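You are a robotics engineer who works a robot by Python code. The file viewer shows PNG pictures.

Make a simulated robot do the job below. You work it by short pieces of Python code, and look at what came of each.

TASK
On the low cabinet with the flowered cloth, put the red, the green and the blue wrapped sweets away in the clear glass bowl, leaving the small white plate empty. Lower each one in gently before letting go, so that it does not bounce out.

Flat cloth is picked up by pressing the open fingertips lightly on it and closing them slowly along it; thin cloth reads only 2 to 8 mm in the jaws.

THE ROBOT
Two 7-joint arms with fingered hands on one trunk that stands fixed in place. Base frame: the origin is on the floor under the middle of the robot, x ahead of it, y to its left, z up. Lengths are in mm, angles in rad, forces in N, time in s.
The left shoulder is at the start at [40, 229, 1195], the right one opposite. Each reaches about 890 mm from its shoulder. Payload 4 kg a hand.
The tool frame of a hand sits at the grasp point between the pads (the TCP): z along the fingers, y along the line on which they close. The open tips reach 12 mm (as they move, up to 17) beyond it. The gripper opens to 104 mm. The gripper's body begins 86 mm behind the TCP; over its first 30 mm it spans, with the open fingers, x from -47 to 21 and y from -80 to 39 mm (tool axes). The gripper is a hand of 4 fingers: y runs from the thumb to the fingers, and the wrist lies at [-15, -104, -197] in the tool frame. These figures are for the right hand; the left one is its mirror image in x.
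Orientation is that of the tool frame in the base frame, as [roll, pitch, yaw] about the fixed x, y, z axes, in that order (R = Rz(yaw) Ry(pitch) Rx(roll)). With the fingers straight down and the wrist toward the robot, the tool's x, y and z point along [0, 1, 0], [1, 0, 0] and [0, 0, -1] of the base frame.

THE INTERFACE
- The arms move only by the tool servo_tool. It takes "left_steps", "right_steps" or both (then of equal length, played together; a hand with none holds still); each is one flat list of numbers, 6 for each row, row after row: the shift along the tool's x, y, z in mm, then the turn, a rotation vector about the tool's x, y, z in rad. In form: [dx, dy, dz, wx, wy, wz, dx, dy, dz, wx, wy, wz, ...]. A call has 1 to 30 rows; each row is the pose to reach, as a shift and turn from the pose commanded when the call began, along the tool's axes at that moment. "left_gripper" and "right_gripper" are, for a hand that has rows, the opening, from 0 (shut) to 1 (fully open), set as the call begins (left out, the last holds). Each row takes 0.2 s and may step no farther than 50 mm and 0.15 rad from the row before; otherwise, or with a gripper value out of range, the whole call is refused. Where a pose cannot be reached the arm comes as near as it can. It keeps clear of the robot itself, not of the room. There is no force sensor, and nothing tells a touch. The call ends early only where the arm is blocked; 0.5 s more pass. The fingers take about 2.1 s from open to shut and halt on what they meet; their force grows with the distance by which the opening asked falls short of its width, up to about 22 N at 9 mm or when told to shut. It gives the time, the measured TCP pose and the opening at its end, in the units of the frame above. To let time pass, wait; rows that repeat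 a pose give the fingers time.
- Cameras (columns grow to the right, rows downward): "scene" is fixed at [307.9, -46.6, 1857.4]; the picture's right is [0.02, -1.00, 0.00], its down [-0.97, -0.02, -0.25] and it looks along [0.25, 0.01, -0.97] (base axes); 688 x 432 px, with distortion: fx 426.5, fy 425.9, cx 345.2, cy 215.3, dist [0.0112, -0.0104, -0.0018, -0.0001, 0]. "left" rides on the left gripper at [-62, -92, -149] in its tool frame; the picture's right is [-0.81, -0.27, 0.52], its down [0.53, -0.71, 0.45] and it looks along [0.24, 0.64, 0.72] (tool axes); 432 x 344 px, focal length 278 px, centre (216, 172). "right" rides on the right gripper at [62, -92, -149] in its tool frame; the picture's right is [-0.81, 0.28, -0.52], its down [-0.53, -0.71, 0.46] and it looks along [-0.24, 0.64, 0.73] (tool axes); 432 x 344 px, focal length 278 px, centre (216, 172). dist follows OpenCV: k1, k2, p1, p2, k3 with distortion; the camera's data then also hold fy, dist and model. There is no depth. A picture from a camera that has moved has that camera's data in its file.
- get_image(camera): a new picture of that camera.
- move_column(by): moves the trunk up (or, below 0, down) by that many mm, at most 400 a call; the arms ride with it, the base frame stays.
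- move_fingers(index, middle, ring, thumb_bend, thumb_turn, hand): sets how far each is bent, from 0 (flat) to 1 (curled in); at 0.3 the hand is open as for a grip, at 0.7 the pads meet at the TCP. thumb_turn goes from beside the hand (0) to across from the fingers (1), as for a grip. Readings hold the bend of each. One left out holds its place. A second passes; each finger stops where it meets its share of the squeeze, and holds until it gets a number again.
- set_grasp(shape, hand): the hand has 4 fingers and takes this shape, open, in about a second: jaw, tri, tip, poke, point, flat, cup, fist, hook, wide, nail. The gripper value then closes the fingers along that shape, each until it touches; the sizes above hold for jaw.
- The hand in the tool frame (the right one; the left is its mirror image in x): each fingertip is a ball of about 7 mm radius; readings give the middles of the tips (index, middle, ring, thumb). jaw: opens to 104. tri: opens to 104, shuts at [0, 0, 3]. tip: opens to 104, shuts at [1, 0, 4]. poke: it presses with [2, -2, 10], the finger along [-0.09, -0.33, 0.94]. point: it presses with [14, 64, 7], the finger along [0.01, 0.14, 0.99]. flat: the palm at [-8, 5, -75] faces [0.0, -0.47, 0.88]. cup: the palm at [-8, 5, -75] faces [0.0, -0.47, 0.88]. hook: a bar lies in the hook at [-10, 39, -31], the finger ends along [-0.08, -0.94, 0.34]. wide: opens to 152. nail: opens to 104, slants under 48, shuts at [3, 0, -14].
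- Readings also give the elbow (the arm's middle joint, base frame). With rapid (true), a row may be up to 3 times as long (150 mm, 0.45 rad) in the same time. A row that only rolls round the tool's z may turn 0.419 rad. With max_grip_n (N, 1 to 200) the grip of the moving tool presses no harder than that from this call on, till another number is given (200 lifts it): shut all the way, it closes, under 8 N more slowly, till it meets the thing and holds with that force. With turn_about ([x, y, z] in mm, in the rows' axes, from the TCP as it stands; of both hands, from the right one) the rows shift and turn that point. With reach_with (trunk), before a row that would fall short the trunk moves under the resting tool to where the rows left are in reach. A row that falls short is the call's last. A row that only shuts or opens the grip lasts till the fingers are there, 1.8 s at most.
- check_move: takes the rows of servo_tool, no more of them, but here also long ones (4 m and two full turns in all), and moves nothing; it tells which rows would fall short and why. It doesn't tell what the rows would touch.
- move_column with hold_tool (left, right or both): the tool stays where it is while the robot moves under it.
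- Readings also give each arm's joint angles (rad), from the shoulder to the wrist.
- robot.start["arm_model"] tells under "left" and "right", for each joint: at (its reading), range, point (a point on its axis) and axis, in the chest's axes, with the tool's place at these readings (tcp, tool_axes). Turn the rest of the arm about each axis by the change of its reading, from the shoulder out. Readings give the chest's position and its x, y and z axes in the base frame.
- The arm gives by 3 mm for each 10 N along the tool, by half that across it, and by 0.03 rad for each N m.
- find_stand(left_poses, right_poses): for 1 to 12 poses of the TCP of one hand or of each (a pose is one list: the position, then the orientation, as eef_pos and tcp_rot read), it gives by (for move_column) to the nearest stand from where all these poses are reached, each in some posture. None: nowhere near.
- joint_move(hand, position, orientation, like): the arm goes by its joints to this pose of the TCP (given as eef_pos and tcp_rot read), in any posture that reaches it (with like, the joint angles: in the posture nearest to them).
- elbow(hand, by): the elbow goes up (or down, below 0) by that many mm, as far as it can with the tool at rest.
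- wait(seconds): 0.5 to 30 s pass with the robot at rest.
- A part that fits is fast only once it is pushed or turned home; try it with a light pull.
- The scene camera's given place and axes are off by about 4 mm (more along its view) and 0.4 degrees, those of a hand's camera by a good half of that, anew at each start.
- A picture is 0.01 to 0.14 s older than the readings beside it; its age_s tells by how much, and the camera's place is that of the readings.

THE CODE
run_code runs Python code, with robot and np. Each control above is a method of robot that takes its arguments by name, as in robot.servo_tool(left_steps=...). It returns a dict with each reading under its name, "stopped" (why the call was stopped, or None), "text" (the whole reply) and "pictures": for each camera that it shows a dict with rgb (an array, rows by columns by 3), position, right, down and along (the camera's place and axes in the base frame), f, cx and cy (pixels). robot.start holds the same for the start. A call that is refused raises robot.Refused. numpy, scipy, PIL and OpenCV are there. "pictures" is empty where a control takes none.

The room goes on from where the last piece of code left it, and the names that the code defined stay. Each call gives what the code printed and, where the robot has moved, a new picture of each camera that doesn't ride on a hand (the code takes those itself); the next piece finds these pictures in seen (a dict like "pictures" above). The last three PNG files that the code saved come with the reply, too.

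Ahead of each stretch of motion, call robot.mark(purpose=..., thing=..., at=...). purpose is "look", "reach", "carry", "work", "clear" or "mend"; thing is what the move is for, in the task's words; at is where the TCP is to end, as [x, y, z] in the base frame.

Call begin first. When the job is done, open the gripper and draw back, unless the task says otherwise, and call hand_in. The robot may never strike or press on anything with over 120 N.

Request:
begin()

```text
The code runs in /workdir/runs/start0.
time_s: 0.0
left_eef_pos: [478.3, 187.6, 1273.2]
left_tcp_rot: [-3.141, -0.001, 1.569]
left_grip_width: 103.6
left_shape: jaw
left_bend: [0.3, 0.3, 0.3, 0.3, 0.97]
left_fingertips: [[-6.1, 58.1, 2.6], [11.0, 59.2, 3.8], [28.1, 60.6, -0.2], [-0.5, -59.1, 1.7]]
left_joint angles: [1.81, 0.738, -0.932, 1.948, 1.391, -1.998, 1.07]
left_elbow: [297.7, 444.9, 1275.6]
right_eef_pos: [582.2, -281.1, 1284.5]
right_tcp_rot: [3.141, 0.003, 1.569]
right_grip_width: 104.0
right_shape: jaw
right_bend: [0.3, 0.3, 0.3, 0.3, 0.97]
right_fingertips: [[5.5, 58.1, 3.2], [-11.3, 59.7, 3.6], [-27.6, 58.7, 0.5], [0.1, -59.3, 2.2]]
right_joint angles: [1.768, 0.77, -0.929, 1.548, -1.92, 1.857, -2.52]
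right_elbow: [294.0, -450.7, 1263.4]
trunk travel left (down, up): [-400.0, 107.0]
chest position: [16.4, -0.5, 1195.0]
chest axes: [[0.9999, 0.0, -0.0137], [0.0, 1.0, 0.0], [0.0137, 0.0, 0.9999]]
at 0 s; pictures: scene
```

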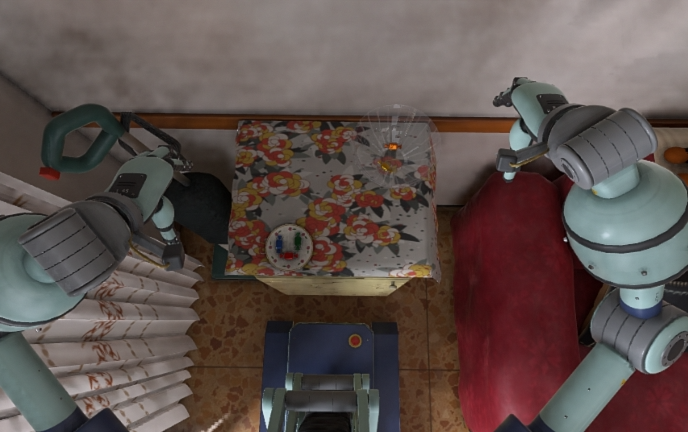

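```python
import numpy as np, cv2, json
from PIL import Image
print(robot.start.keys())
print(robot.start['arm_model'])
p=robot.get_image(camera='scene')
print(p.keys())
pic=p['pictures']['scene']
print({k:v for k,v in pic.items() if k!='rgb'})
im=pic['rgb']
Image.fromarray(im[90:310,210:460]).resize((1250,1100),Image.BICUBIC).save('a.png')
Image.fromarray(im[215:280,255:325]).resize((1120,1040),Image.BICUBIC).save('b.png')
Image.fromarray(im[95:195,345:450]).resize((1050,1000),Image.BICUBIC).save('c.png')
```

```text
dict_keys(['stopped', 'text', 'time_s', 'left_eef_pos', 'left_tcp_rot', 'left_grip_width', 'left_shape', 'left_bend', 'left_fingertips', 'left_joint angles', 'left_elbow', 'right_eef_pos', 'right_tcp_rot', 'right_grip_width', 'right_shape', 'right_bend', 'right_fingertips', 'right_joint angles', 'right_elbow', 'trunk travel left (down, up)', 'chest position', 'chest axes', 'pictures', 'arm_model'])
{'left': {'at': [1.80973, 0.73793, -0.93183, 1.94831, 1.3919, -1.99823, 1.07076], 'range': [[-1.15192, 2.96706], [-0.40143, 2.56563], [-2.56563, 2.56563], [0.03491, 2.51327], [-2.86234, 2.86234], [-2.00713, 2.00713], [-3.00197, 3.00197]], 'point': [[23.7, 157.9, 0.7], [23.7, 228.9, 0.7], [97.7, 298.4, 19.8], [281.9, 442.6, 86.1], [314.7, 374.2, 159.3], [332.6, 202.6, 286.7], [366.9, 202.7, 243.7]], 'axis': [[0.0, -1.0, 0.0], [-0.25, 0.0, 0.9682], [-0.7164, -0.6727, -0.185], [0.5892, -0.4413, -0.6769], [-0.0833, 0.8, -0.5941], [-0.686, -0.4785, -0.5481], [-0.6232, -0.0024, 0.7821]], 'slides': [False, False, False, False, False, False, False], 'tcp': [442.4, 188.1, 92.3], 'tool_axes': [[-0.0006, 1.0, 0.0026], [0.9996, 0.0005, 0.0271], [0.0271, 0.0026, -0.9996]]}, 'right': {'at': [1.76872, 0.76986, -0.92921, 1.54881, -1.91934, 1.85738, -2.5206], 'range': [[-1.15192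, 2.96706], [-0.40143, 2.56563], [-2.56563, 2.56563], [0.03491, 2.51327], [-2.86234, 2.86234], [-2.00713, 2.00713], [-3.00197, 3.00197]], 'point': [[23.7, -157.9, 0.7], [23.7, -228.9, 0.7], [96.3, -300.8, 16.3], [278.3, -451.2, 74.0], [343.3, -416.3, 149.3], [436.6, -296.2, 300.6], [470.8, -296.3, 257.6]], 'axis': [[0.0, -1.0, 0.0], [0.21, 0.0, -0.9777], [0.702, -0.6961, 0.1508], [-0.5755, -0.4296, 0.6959], [0.4349, 0.5598, 0.7053], [-0.4544, 0.8127, -0.3648], [0.6227, -0.0031, -0.7824]], 'slides': [False, False, False, False, False, False, False], 'tcp': [546.2, -281.9, 106.2], 'tool_axes': [[0.0011, 1.0, -0.003], [0.9996, -0.001, 0.0265], [0.0265, -0.0031, -0.9996]]}}
dict_keys(['stopped', 'text', 'taken', 'pictures'])
{'position': array([ 307.9,  -46.6, 1857.4]), 'right': array([ 0.0204, -0.9998,  0.    ]), 'down': array([-0.9687, -0.0197, -0.2475]), 'along': array([ 0.2474,  0.005 , -0.9689]), 'f': 426.5, 'cx': 345.2, 'cy': 215.3, 'fy': 425.9, 'dist': array([ 0.0112, -0.0104, -0.0018, -0.0001,  0.    ]), 'model': 'radial', 'age_s': 0.13}
at 0 s; pictures: a.png, b.png, c.png
```

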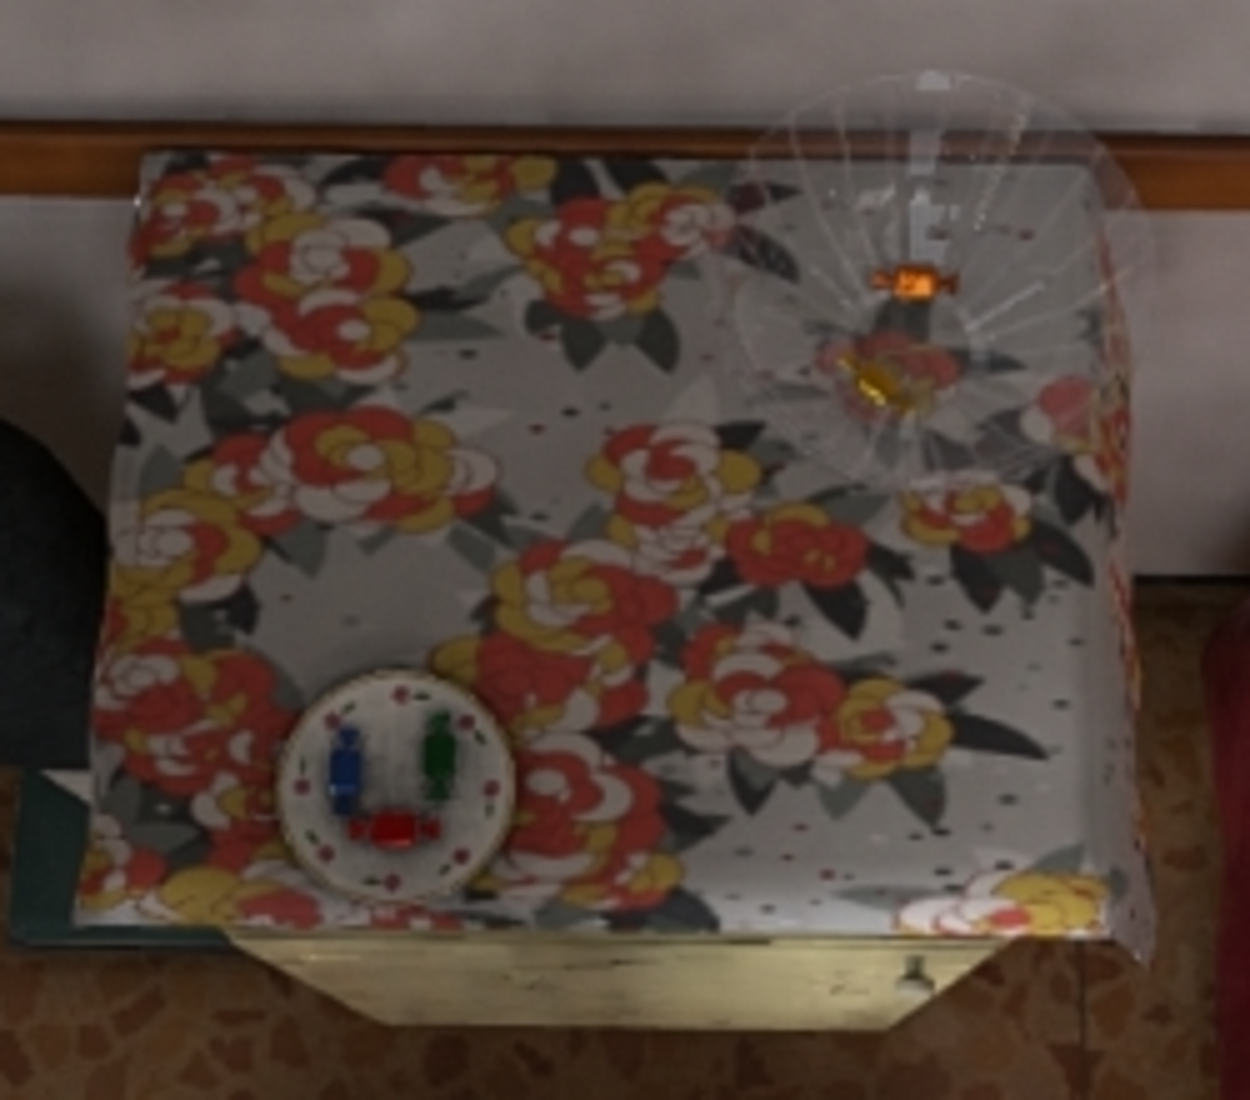

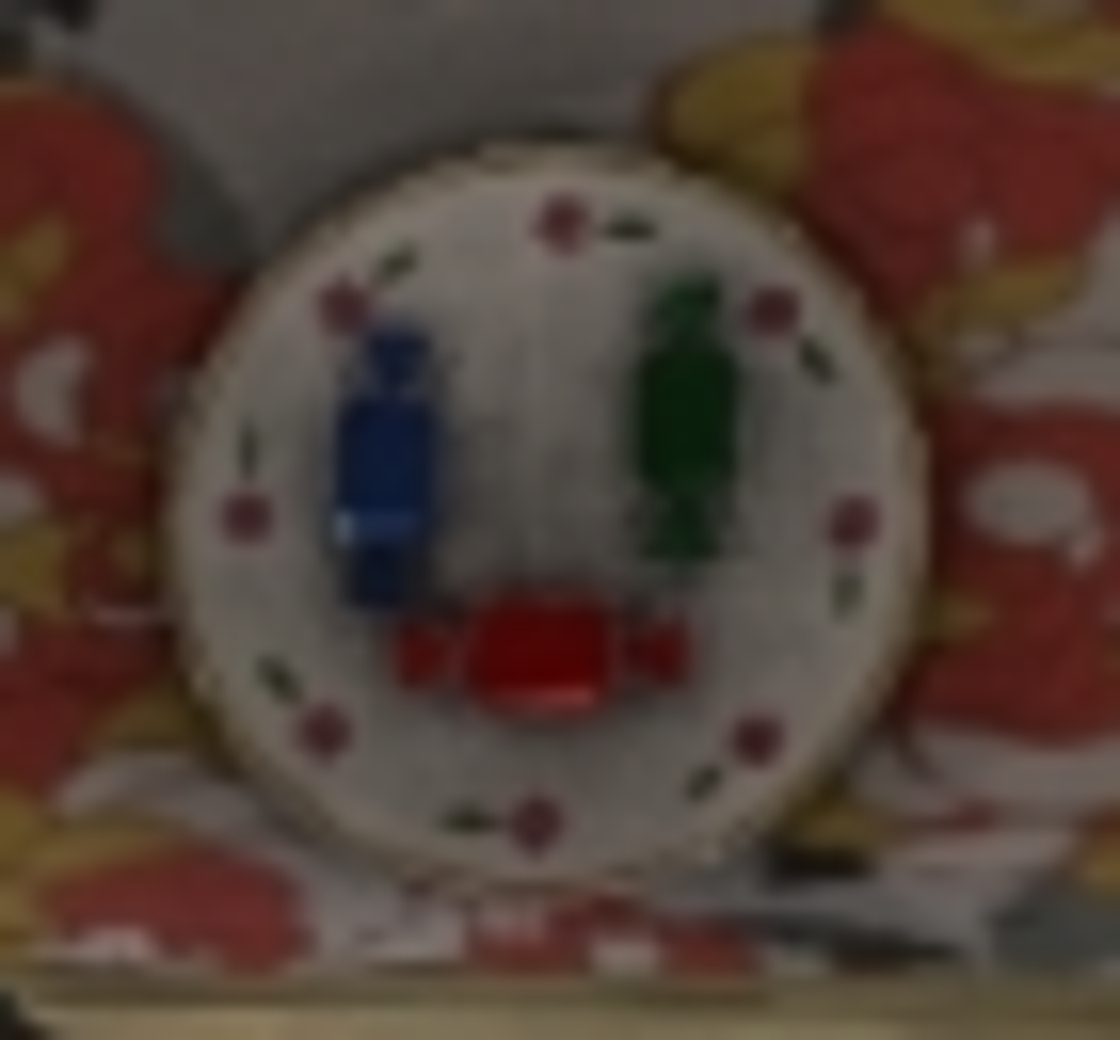

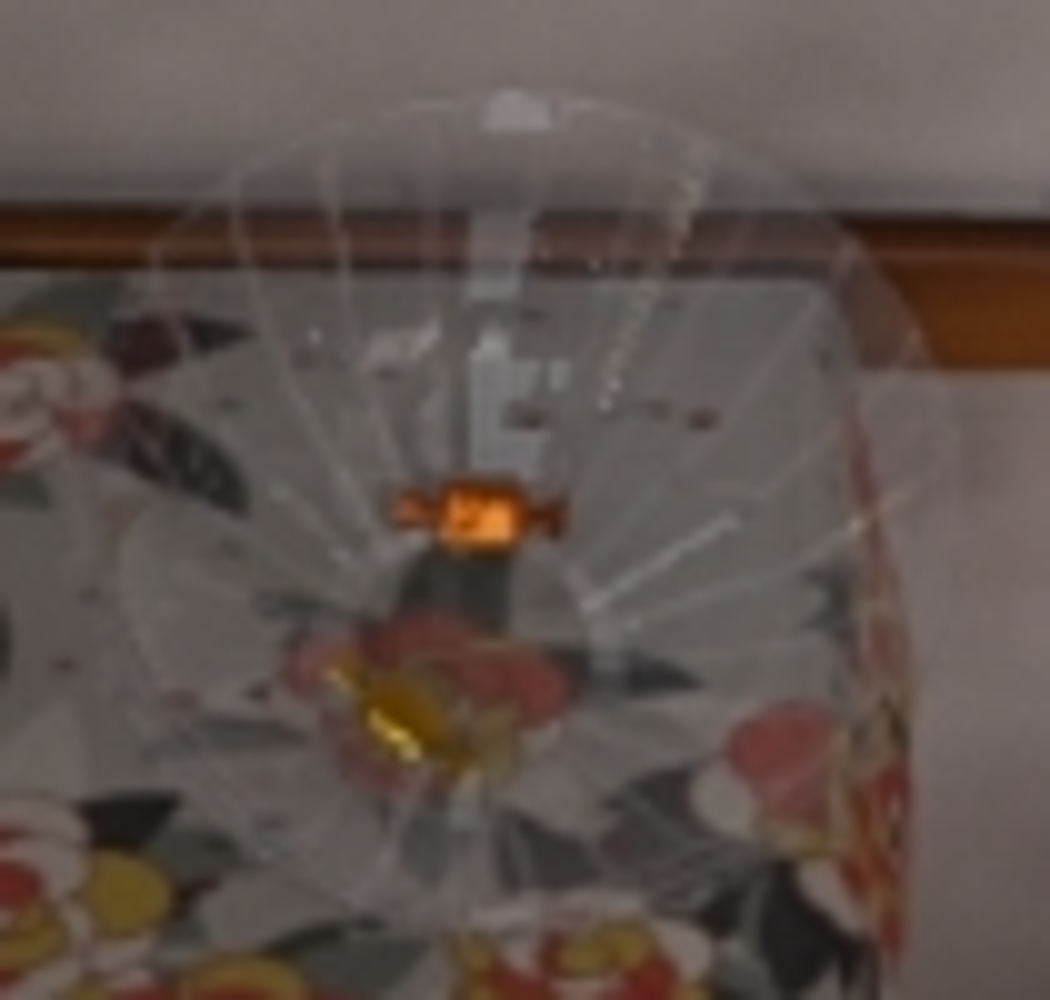

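```python
S0=pic
L0=robot.get_image(camera='left')['pictures']['left']
R0=robot.get_image(camera='right')['pictures']['right']
for n,q in (('l',L0),('r',R0)):
    print({k:v for k,v in q.items() if k!='rgb'})
    Image.fromarray(q['rgb']).resize((1296,1032),Image.BICUBIC).save(n+'.png')
```

```text
{'position': array([ 383.7,  125.7, 1423. ]), 'right': array([-0.2758, -0.8102, -0.5172]), 'down': array([-0.7126,  0.5335, -0.4556]), 'along': array([ 0.6451,  0.2429, -0.7245]), 'f': 277.7, 'cx': 216.0, 'cy': 172.0, 'age_s': 0.101}
{'position': array([ 488.8, -219.1, 1435.6]), 'right': array([ 0.2753, -0.808 ,  0.5209]), 'down': array([-0.7147, -0.5344, -0.4512]), 'along': array([ 0.6429, -0.248 , -0.7247]), 'f': 277.7, 'cx': 216.0, 'cy': 172.0, 'age_s': 0.125}
at 0 s; pictures: l.png, r.png
```

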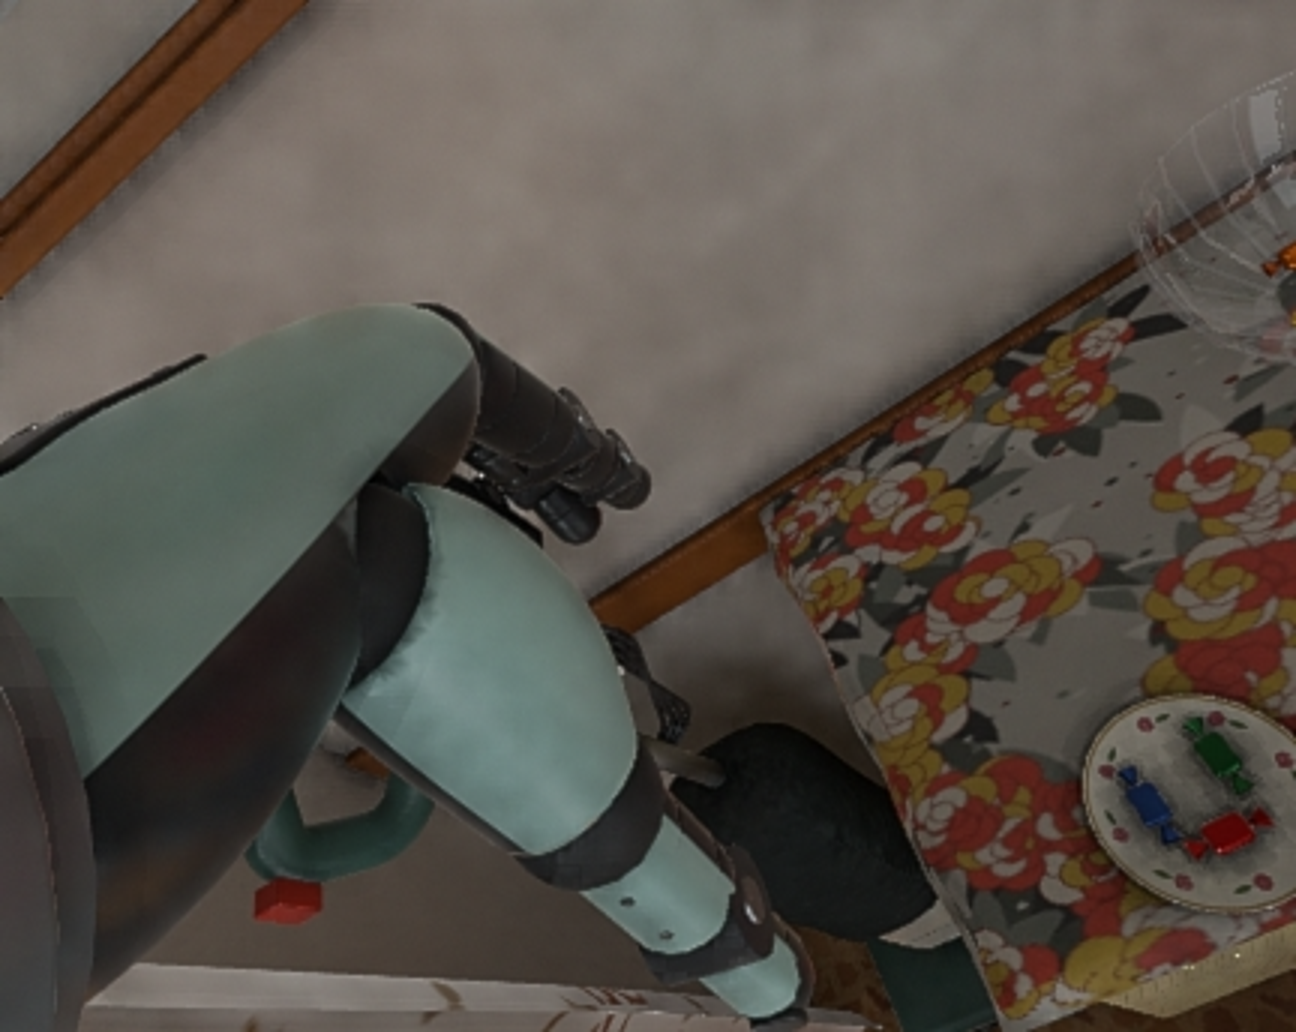

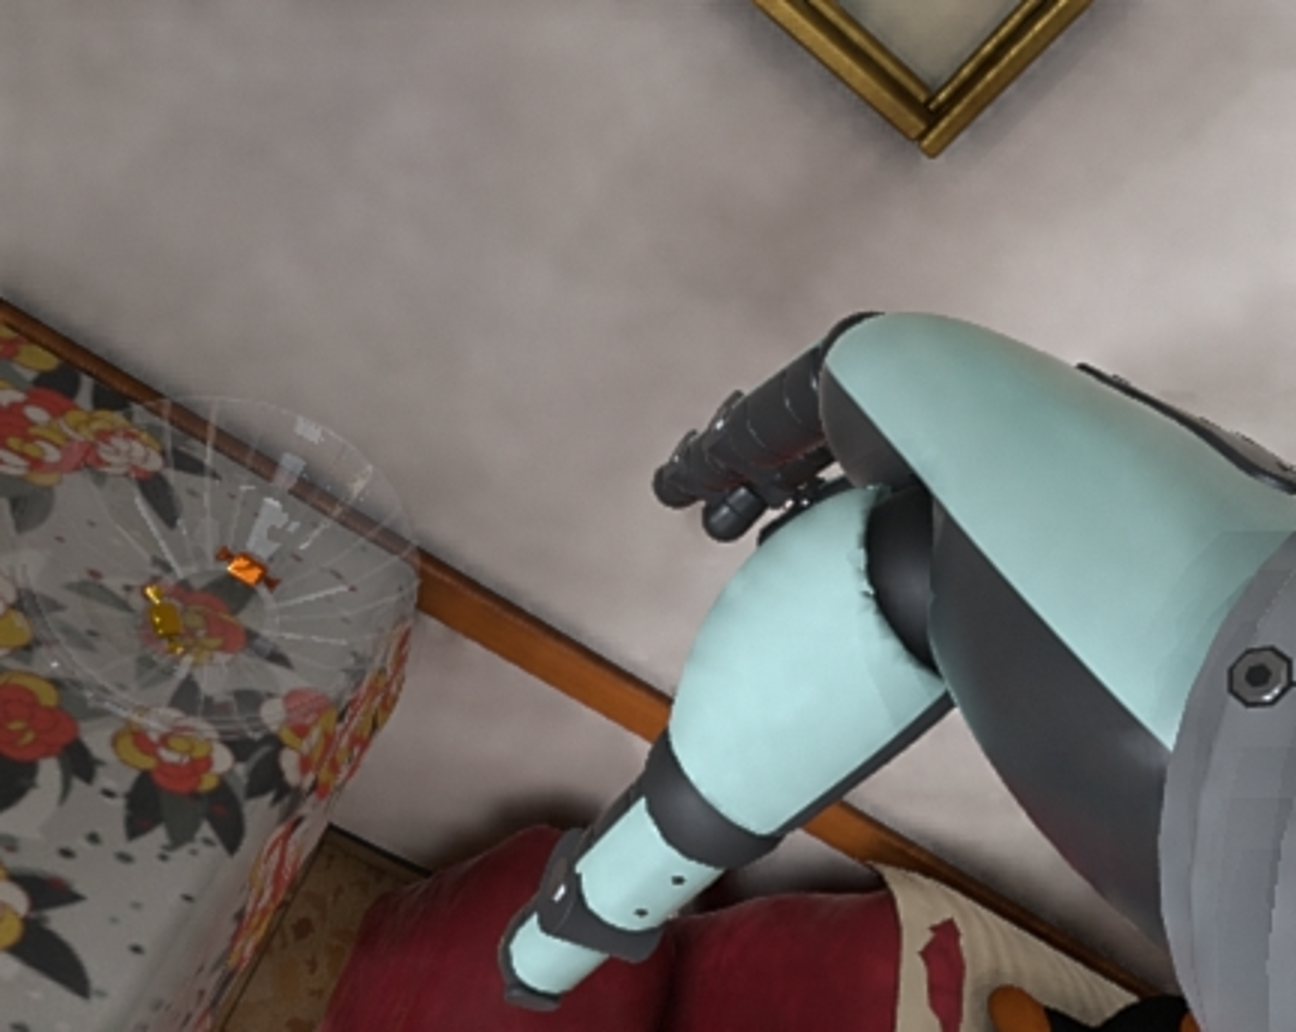

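```python
def ray(c,u,v):
    fy=c.get('fy',c['f'])
    if 'dist' in c:
        K=np.array([[c['f'],0,c['cx']],[0,fy,c['cy']],[0,0,1]])
        x,y=cv2.undistortPoints(np.array([[[u,v]]],float),K,np.array(c['dist'],float))[0,0]
    else:
        x,y=(u-c['cx'])/c['f'],(v-c['cy'])/fy
    d=c['along']+x*c['right']+y*c['down']
    return np.array(c['position'],float),d/np.linalg.norm(d)
def proj(c,P):
    P=np.atleast_2d(P)-c['position']
    x=P@c['right']/(P@c['along']); y=P@c['down']/(P@c['along'])
    fy=c.get('fy',c['f'])
    if 'dist' in c:
        k1,k2,p1,p2,k3=c['dist']; r2=x*x+y*y; g=1+k1*r2+k2*r2**2+k3*r2**3
        x,y=x*g+2*p1*x*y+p2*(r2+2*x*x), y*g+p1*(r2+2*y*y)+2*p2*x*y
    return np.stack([c['cx']+c['f']*x,c['cy']+fy*y],-1)
def tri(obs):
    A=np.zeros((3,3));b=np.zeros(3);rs=[ray(*o) for o in obs]
    for o,d in rs:
        M=np.eye(3)-np.outer(d,d);A+=M;b+=M@o
    P=np.linalg.solve(A,b)
    return P.round(1),[round(float(np.linalg.norm(np.cross(P-o,d))),1) for o,d in rs]
def onz(c,u,v,z):
    o,d=ray(c,u,v);return o+d*(z-o[2])/d[2]
def sb(x,y): return (S0,255+x/16-.5,215+y/16-.5)
def sa(x,y): return (S0,210+x/5-.5,90+y/5-.5)
def sc(x,y): return (S0,345+x/10-.5,95+y/10-.5)
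def l3(x,y,c=None): return (c or L0,x/3-.5,y/3-.5)
def r3(x,y,c=None): return (c or R0,x/3-.5,y/3-.5)
print('blue',tri([sb(386,468),l3(1148,805)]))
print('green',tri([sb(686,422),l3(1217,755)]))
print('red',tri([sb(540,652),l3(1229,833)]))
for a,b in (((563,222),(1146,723)),((342,305),(1107,771)),((246,514),(1120,834)),((325,733),(1184,881)),((536,823),(1264,882)),((772,311),(1215,719))):
    print('dot',tri([sb(*a),l3(*b)]))
print('orange',tri([sc(482,515),r3(247,569)]))
print('yellow',tri([sc(402,718),r3(165,618)]))
print('cloth flower',tri([sa(366,457),l3(1022,582)]))
print('cloth flower',tri([sa(318,258),l3(903,505)]))
print('cloth corner',tri([sa(143,155),l3(765,510)]))
print('cloth flower',tri([sa(968,507),r3(175,745)]))
print('cloth flower',tri([sa(697,222),r3(122,445),l3(1108,341)]))
print('rim glint',tri([sc(517,110),r3(310,428)]))
```

```text
blue (array([476.7, 102.2, 940.5]), [1.8, 1.8])
green (array([484.7,  62.2, 935.4]), [1.6, 1.6])
red (array([452.4,  80. , 937.9]), [2.0, 2.0])
dot (array([510.8,  79.9, 941. ]), [1.2, 1.2])
dot (array([497.9, 109. , 944.5]), [1.3, 1.3])
dot (array([470.2, 120.8, 941. ]), [2.1, 2.1])
dot (array([441.9, 108.8, 935.4]), [2.8, 2.8])
dot (array([430.5,  80.2, 929.8]), [2.3, 2.3])
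dot (array([501.1,  51.6, 930.4]), [1.2, 1.2])
orange (array([ 746.6, -157.1,  868.4]), [4.8, 4.8])
yellow (array([ 693.5, -136.5,  864.3]), [4.4, 4.4])
cloth flower (array([602.8,  92.9, 971.5]), [6.6, 6.6])
cloth flower (array([714.1, 124.7, 929.4]), [8.7, 8.7])
cloth corner (array([764.1, 208.7, 937.7]), [6.7, 6.7])
cloth flower (array([ 639.6, -185.1,  830.7]), [3.0, 3.0])
cloth flower (array([761.7, -53.1, 896.5]), [7.1, 8.3, 6.8])
rim glint (array([ 781.4, -150.8, 1003.3]), [2.6, 2.6])
at 0 s; pictures: none, as the robot has not moved
```

```python
def ortho(c,z,x0=400,x1=850,y0=-300,y1=260,s=2):
    xs=np.arange(x1,x0,-1/s);ys=np.arange(y1,y0,-1/s)
    X,Y=np.meshgrid(xs,ys,indexing='ij')
    P=np.stack([X.ravel(),Y.ravel(),np.full(X.size,z)],-1)
    uv=proj(c,P).reshape(X.shape+(2,)).astype(np.float32)
    return cv2.remap(c['rgb'],uv[...,0],uv[...,1],cv2.INTER_CUBIC)
def br(im,g=1.6): return np.clip(im.astype(float)*g,0,255).astype(np.uint8)
for n,c in (('a',S0),('b',L0),('c',R0)):
    Image.fromarray(br(ortho(c,880))).save(n+'.png')
```

```text
at 0 s; pictures: a.png, b.png, c.png
```

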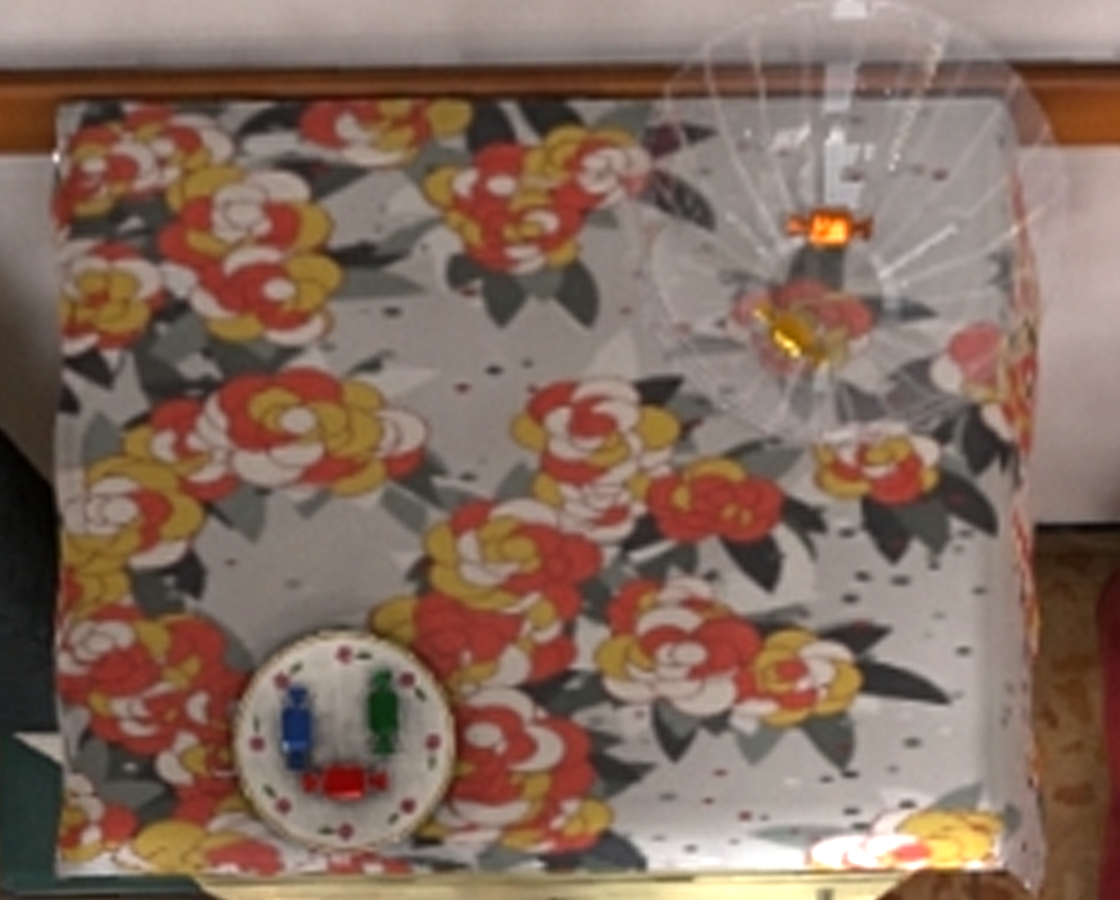

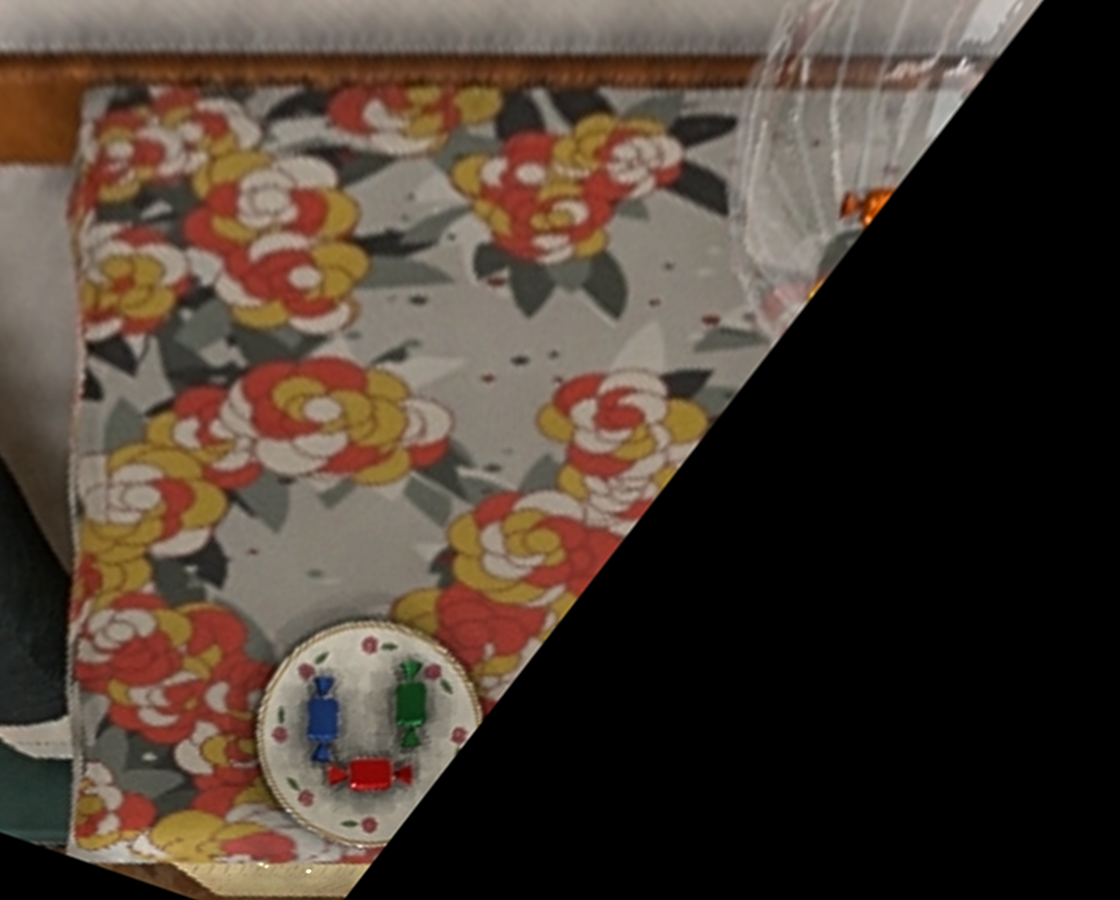

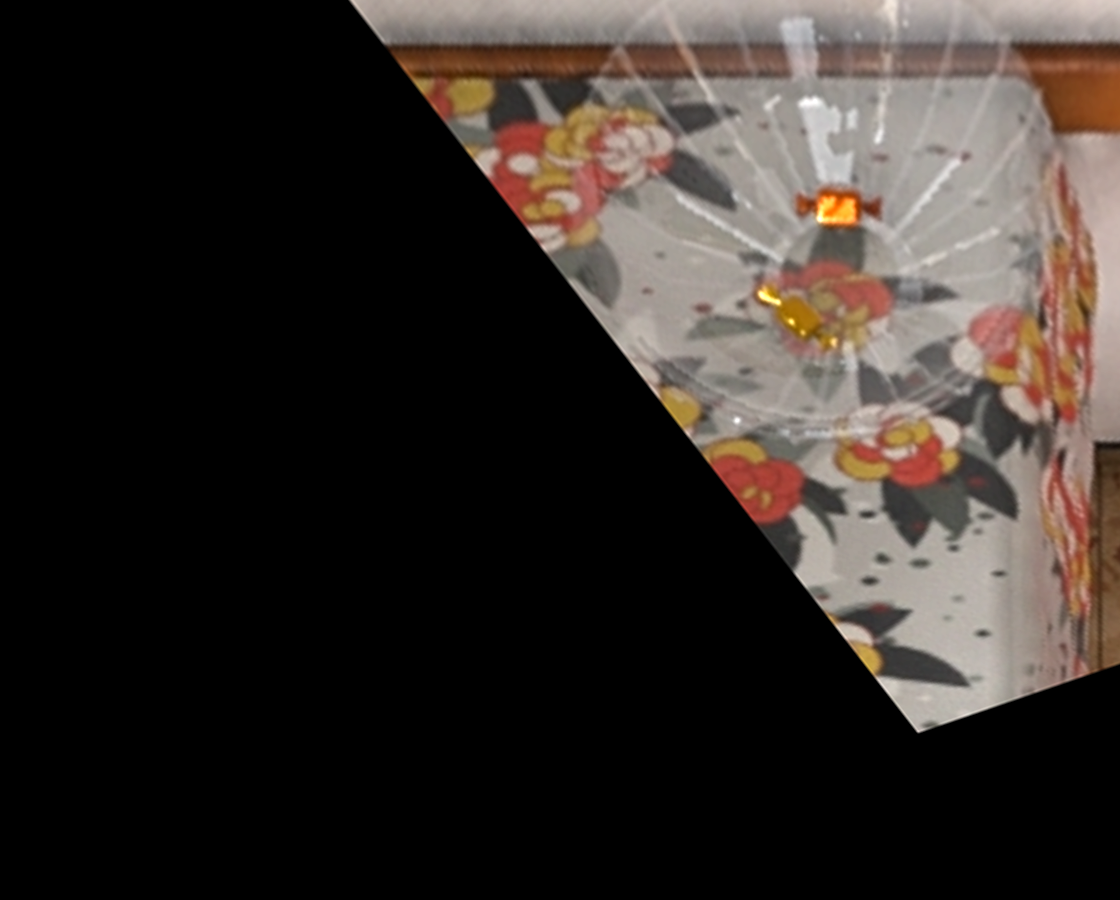

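```python
from scipy.optimize import least_squares
from scipy.spatial.transform import Rotation as Rot
def matches(c1,c2,z,pts,h=30,sr=45,thr=0.8):
    A=ortho(c1,z).astype(np.float32);B=ortho(c2,z).astype(np.float32)
    out=[]
    for (u,v) in pts:
        t=A[v-h:v+h+1,u-h:u+h+1]
        if u-h-sr<0 or v-h-sr<0 or u+h+sr>=A.shape[1] or v+h+sr>=A.shape[0]: continue
        if (t.sum(2)==0).any(): continue
        w=B[v-h-sr:v+h+sr+1,u-h-sr:u+h+sr+1]
        r=cv2.matchTemplate(w,t,cv2.TM_CCOEFF_NORMED)
        _,m,_,(i,j)=cv2.minMaxLoc(r)
        if m<thr or i in(0,2*sr) or j in (0,2*sr): continue
        if (w[j:j+2*h+1,i:i+2*h+1].sum(2)==0).any(): continue
        di=.5*(r[j,i-1]-r[j,i+1])/(r[j,i-1]-2*r[j,i]+r[j,i+1]);dj=.5*(r[j-1,i]-r[j+1,i])/(r[j-1,i]-2*r[j,i]+r[j+1,i])
        u2,v2=u+i+di-sr,v+j+dj-sr
        P1=np.array([850-v/2,260-u/2,z]);P2=np.array([850-v2/2,260-u2/2,z])
        out.append((proj(c1,P1)[0],proj(c2,P2)[0],P1,P2,m))
    return out
grid=[(u,v) for u in range(120,1000,40) for v in range(130,840,40) if not (np.hypot(u-360,v-735)<160) and not np.hypot(u-840,v-215)<60 and not np.hypot(u-800,v-325)<60]
mLS=matches(L0,S0,880,grid);mRS=matches(R0,S0,880,grid);mLR=matches(L0,R0,880,grid)
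print(len(mLS),len(mRS),len(mLR))
def adj(c,p):
    c=dict(c);R=Rot.from_rotvec(p[3:6]).as_matrix()
    c['position']=c['position']+p[:3]
    for k in('right','down','along'):c[k]=R@c[k]
    return c
def res(p):
    z=p[0];S=adj(S0,p[1:7]);L=adj(L0,p[7:13]);R=adj(R0,p[13:19]);r=[]
    for m,a,b in((mLS,L,S),(mRS,R,S),(mLR,L,R)):
        for q in m: r+=list((onz(a,*q[0],z)-onz(b,*q[1],z))[:2]/0.7)
    r+=list(p[1:4]/4)+list(p[4:7]/0.006)+list(p[7:10]/2.5)+list(p[10:13]/0.005)+list(p[13:16]/2.5)+list(p[16:19]/0.005)
    return np.array(r)
p0=np.zeros(19);p0[0]=880
sol=least_squares(res,p0,loss='soft_l1',x_scale=[1]+([1]*3+[.002]*3)*3)
np.set_printoptions(suppress=True,precision=4,linewidth=150)
print(sol.x,np.std(sol.fun),np.sqrt(np.diag(np.linalg.inv(sol.jac.T@sol.jac)))[0])
Sa=adj(S0,sol.x[1:7]);La=adj(L0,sol.x[7:13]);Ra=adj(R0,sol.x[13:19]);ZT=sol.x[0]
def A_(o,c): return (c,)+o[1:]
print('blue',tri([A_(sb(386,468),Sa),l3(1148,805,La)]))
print('green',tri([A_(sb(686,422),Sa),l3(1217,755,La)]))
print('red',tri([A_(sb(540,652),Sa),l3(1229,833,La)]))
for a,b in (((563,222),(1146,723)),((342,305),(1107,771)),((246,514),(1120,834)),((325,733),(1184,881)),((536,823),(1264,882)),((772,311),(1215,719))):
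    print('dot',tri([A_(sb(*a),Sa),l3(*b,La)]))
print('orange',tri([A_(sc(482,515),Sa),r3(247,569,Ra)]))
print('yellow',tri([A_(sc(402,718),Sa),r3(165,618,Ra)]))
```

```text
188 54 21
[886.6249   1.899   -3.4934  -1.3548  -0.0035  -0.0038  -0.0056   1.4322   0.1621  -1.6926  -0.0004  -0.0009   0.0072  -2.9708   0.9231   2.9334
   0.0027   0.0042   0.0005] 0.7961747976887606 6.3519578446661145
blue (array([488.9, 101. , 897.2]), [0.0, 0.0])
green (array([496.2,  58.4, 898.2]), [0.1, 0.1])
red (array([461.9,  77.1, 901.8]), [0.1, 0.1])
dot (array([525. ,  77.2, 899.1]), [0.1, 0.1])
dot (array([512.3, 108.4, 897.5]), [0.2, 0.2])
dot (array([482.5, 121. , 894.3]), [0.0, 0.0])
dot (array([451.2, 107.7, 896.1]), [0.3, 0.3])
dot (array([438.3,  77.2, 896.7]), [0.2, 0.2])
dot (array([513.4,  47.3, 893.2]), [0.1, 0.1])
orange (array([ 724.8, -160.1,  917.7]), [0.0, 0.0])
yellow (array([ 674.4, -140.8,  916. ]), [0.4, 0.4])
at 0 s; pictures: none, as the robot has not moved
```

```python
def crop(c,u0,v0,u1,v1,s,g=1.6,name=None,over=None,con=None):
    im=cv2.resize(c['rgb'][v0:v1,u0:u1],None,fx=s,fy=s,interpolation=cv2.INTER_CUBIC)
    im=br(im,g)
    if con: im=np.clip((im.astype(float)-con[0])*con[1],0,255).astype(np.uint8)
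    im=np.ascontiguousarray(im)
    if over is not None:
        for P,col in over:
            for uv in proj(c,P):
                cv2.circle(im,(int(round((uv[0]-u0+.5)*s)),int(round((uv[1]-v0+.5)*s))),2,col,-1)
    if name: Image.fromarray(im).save(name)
    return im
crop(Ra,0,120,150,260,7,name='a.png',con=(70,1.8))
crop(La,362,10,432,140,8,name='b.png',con=(70,1.8))
crop(Sa,345,95,450,195,10,name='c.png',con=(70,1.8));
```

```text
at 0 s; pictures: a.png, b.png, c.png
```

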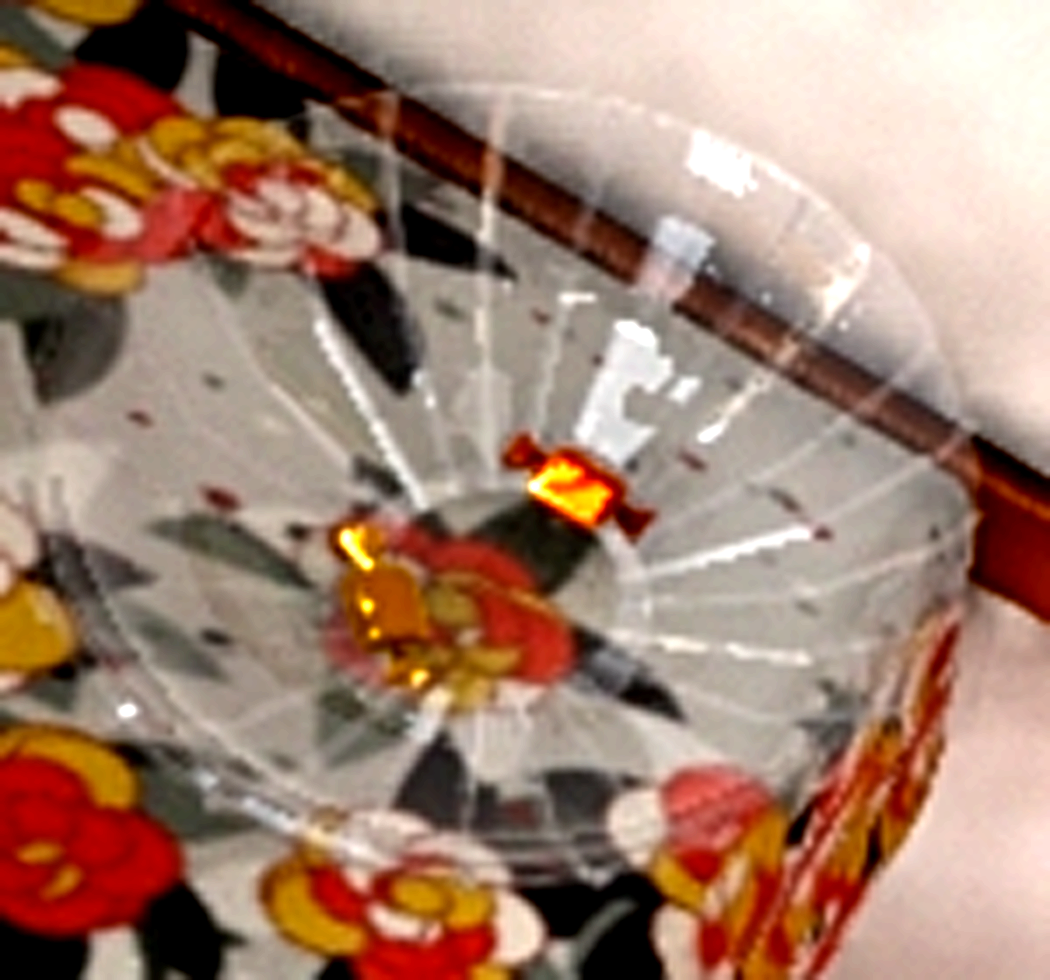

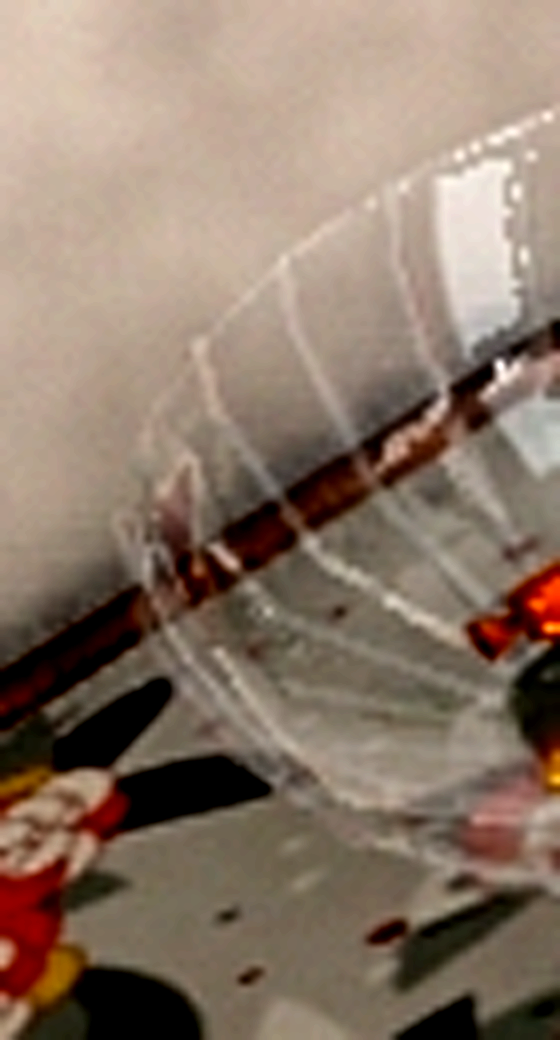

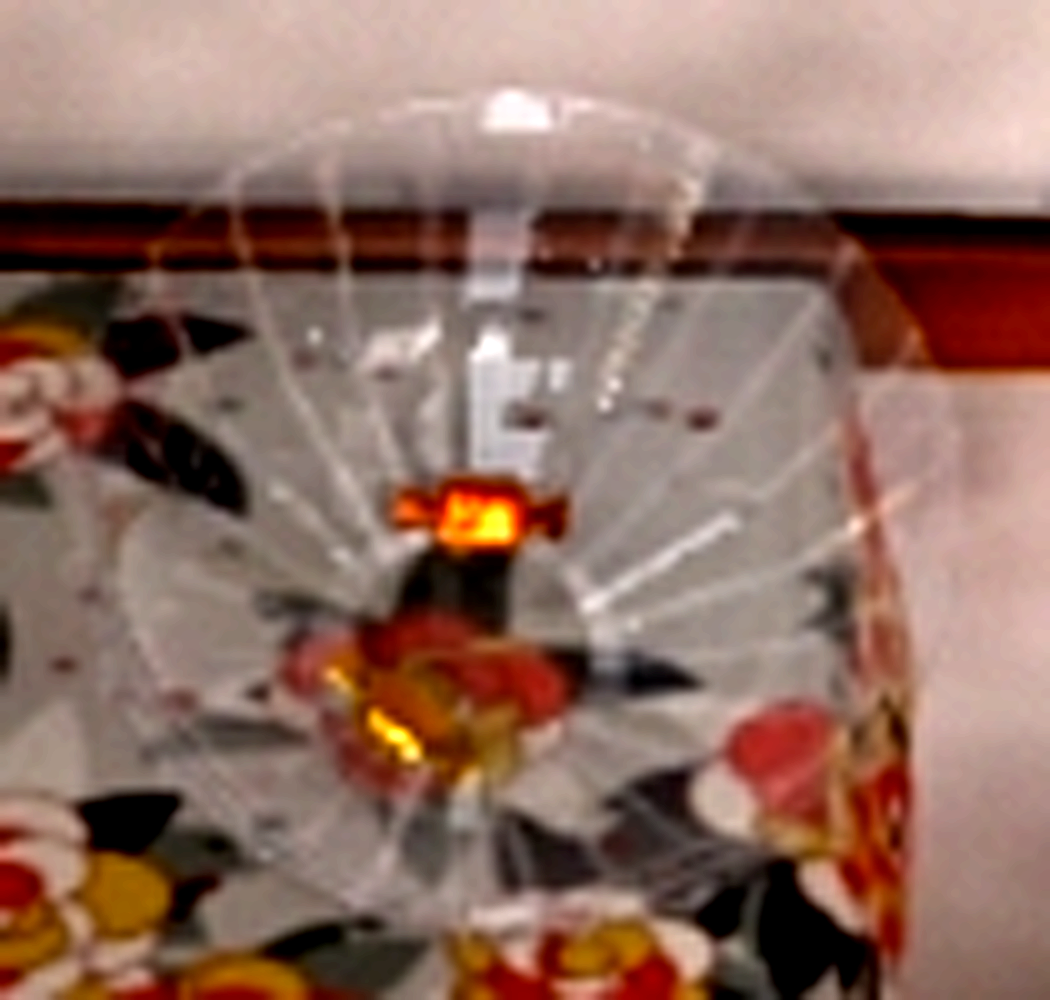

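```python
rimR=[(390,92),(500,85),(620,100),(780,175),(865,250),(935,345),(970,430),(975,520),(300,110)]
rimL=[(550,115),(395,190),(285,260),(200,345),(148,430),(120,525)]
rimS=[(235,180),(330,125),(425,100),(600,102),(705,140),(850,240),(920,335),(958,440),(155,255),(80,450),(100,680)]
obs=[(Ra,x/7-.5,120+y/7-.5) for x,y in rimR]+[(La,362+x/8-.5,10+y/8-.5) for x,y in rimL]+[(Sa,345+x/10-.5,95+y/10-.5) for x,y in rimS]
def fitc(obs,p0):
    f=lambda p:[np.linalg.norm(onz(*o,p[2])[:2]-p[:2])-p[3] for o in obs]
    s=least_squares(f,p0,loss='soft_l1');print(s.x,np.round(s.fun,1));return s.x
rim=fitc(obs,[690,-150,990,100])
footR=[(440,495),(600,535),(630,590),(615,650),(480,712),(360,590)]
footS=[(400,565),(560,570),(595,630),(580,710),(465,775),(360,640)]
foot=fitc([(Ra,x/7-.5,120+y/7-.5) for x,y in footR]+[(Sa,345+x/10-.5,95+y/10-.5) for x,y in footS],[690,-150,900,30])
def circ(p,n=60):
    t=np.linspace(0,2*np.pi,n);return np.stack([p[0]+p[3]*np.cos(t),p[1]+p[3]*np.sin(t),p[2]+0*t],-1)
ov=[(circ(rim),(0,255,0)),(circ(foot,20),(0,255,255))]
crop(Ra,0,120,150,260,7,name='a.png',over=ov)
crop(La,362,10,432,140,8,name='b.png',over=ov)
crop(Sa,345,95,450,195,10,name='c.png',over=ov);
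```

```text
[ 695.1383 -158.4884  990.4107   99.4173] [ 0.2  0.8  1.8  0.  -1.3 -0.7  0.5 -0.   0.6 -0.4 -1.2  0.1 -0.  -0.2  0.7 -0.8  0.2  0.2  0.7 -0.2  0.3  0.4 -0.1 -1.1 -3.7  0.2]
[ 693.4519 -160.0391  905.931    30.3352] [ 1.4 -0.1  1.5  1.3  0.9  0.8 -0.6 -0.1 -1.4 -3.1 -0.4 -2. ]
at 0 s; pictures: a.png, b.png, c.png
```

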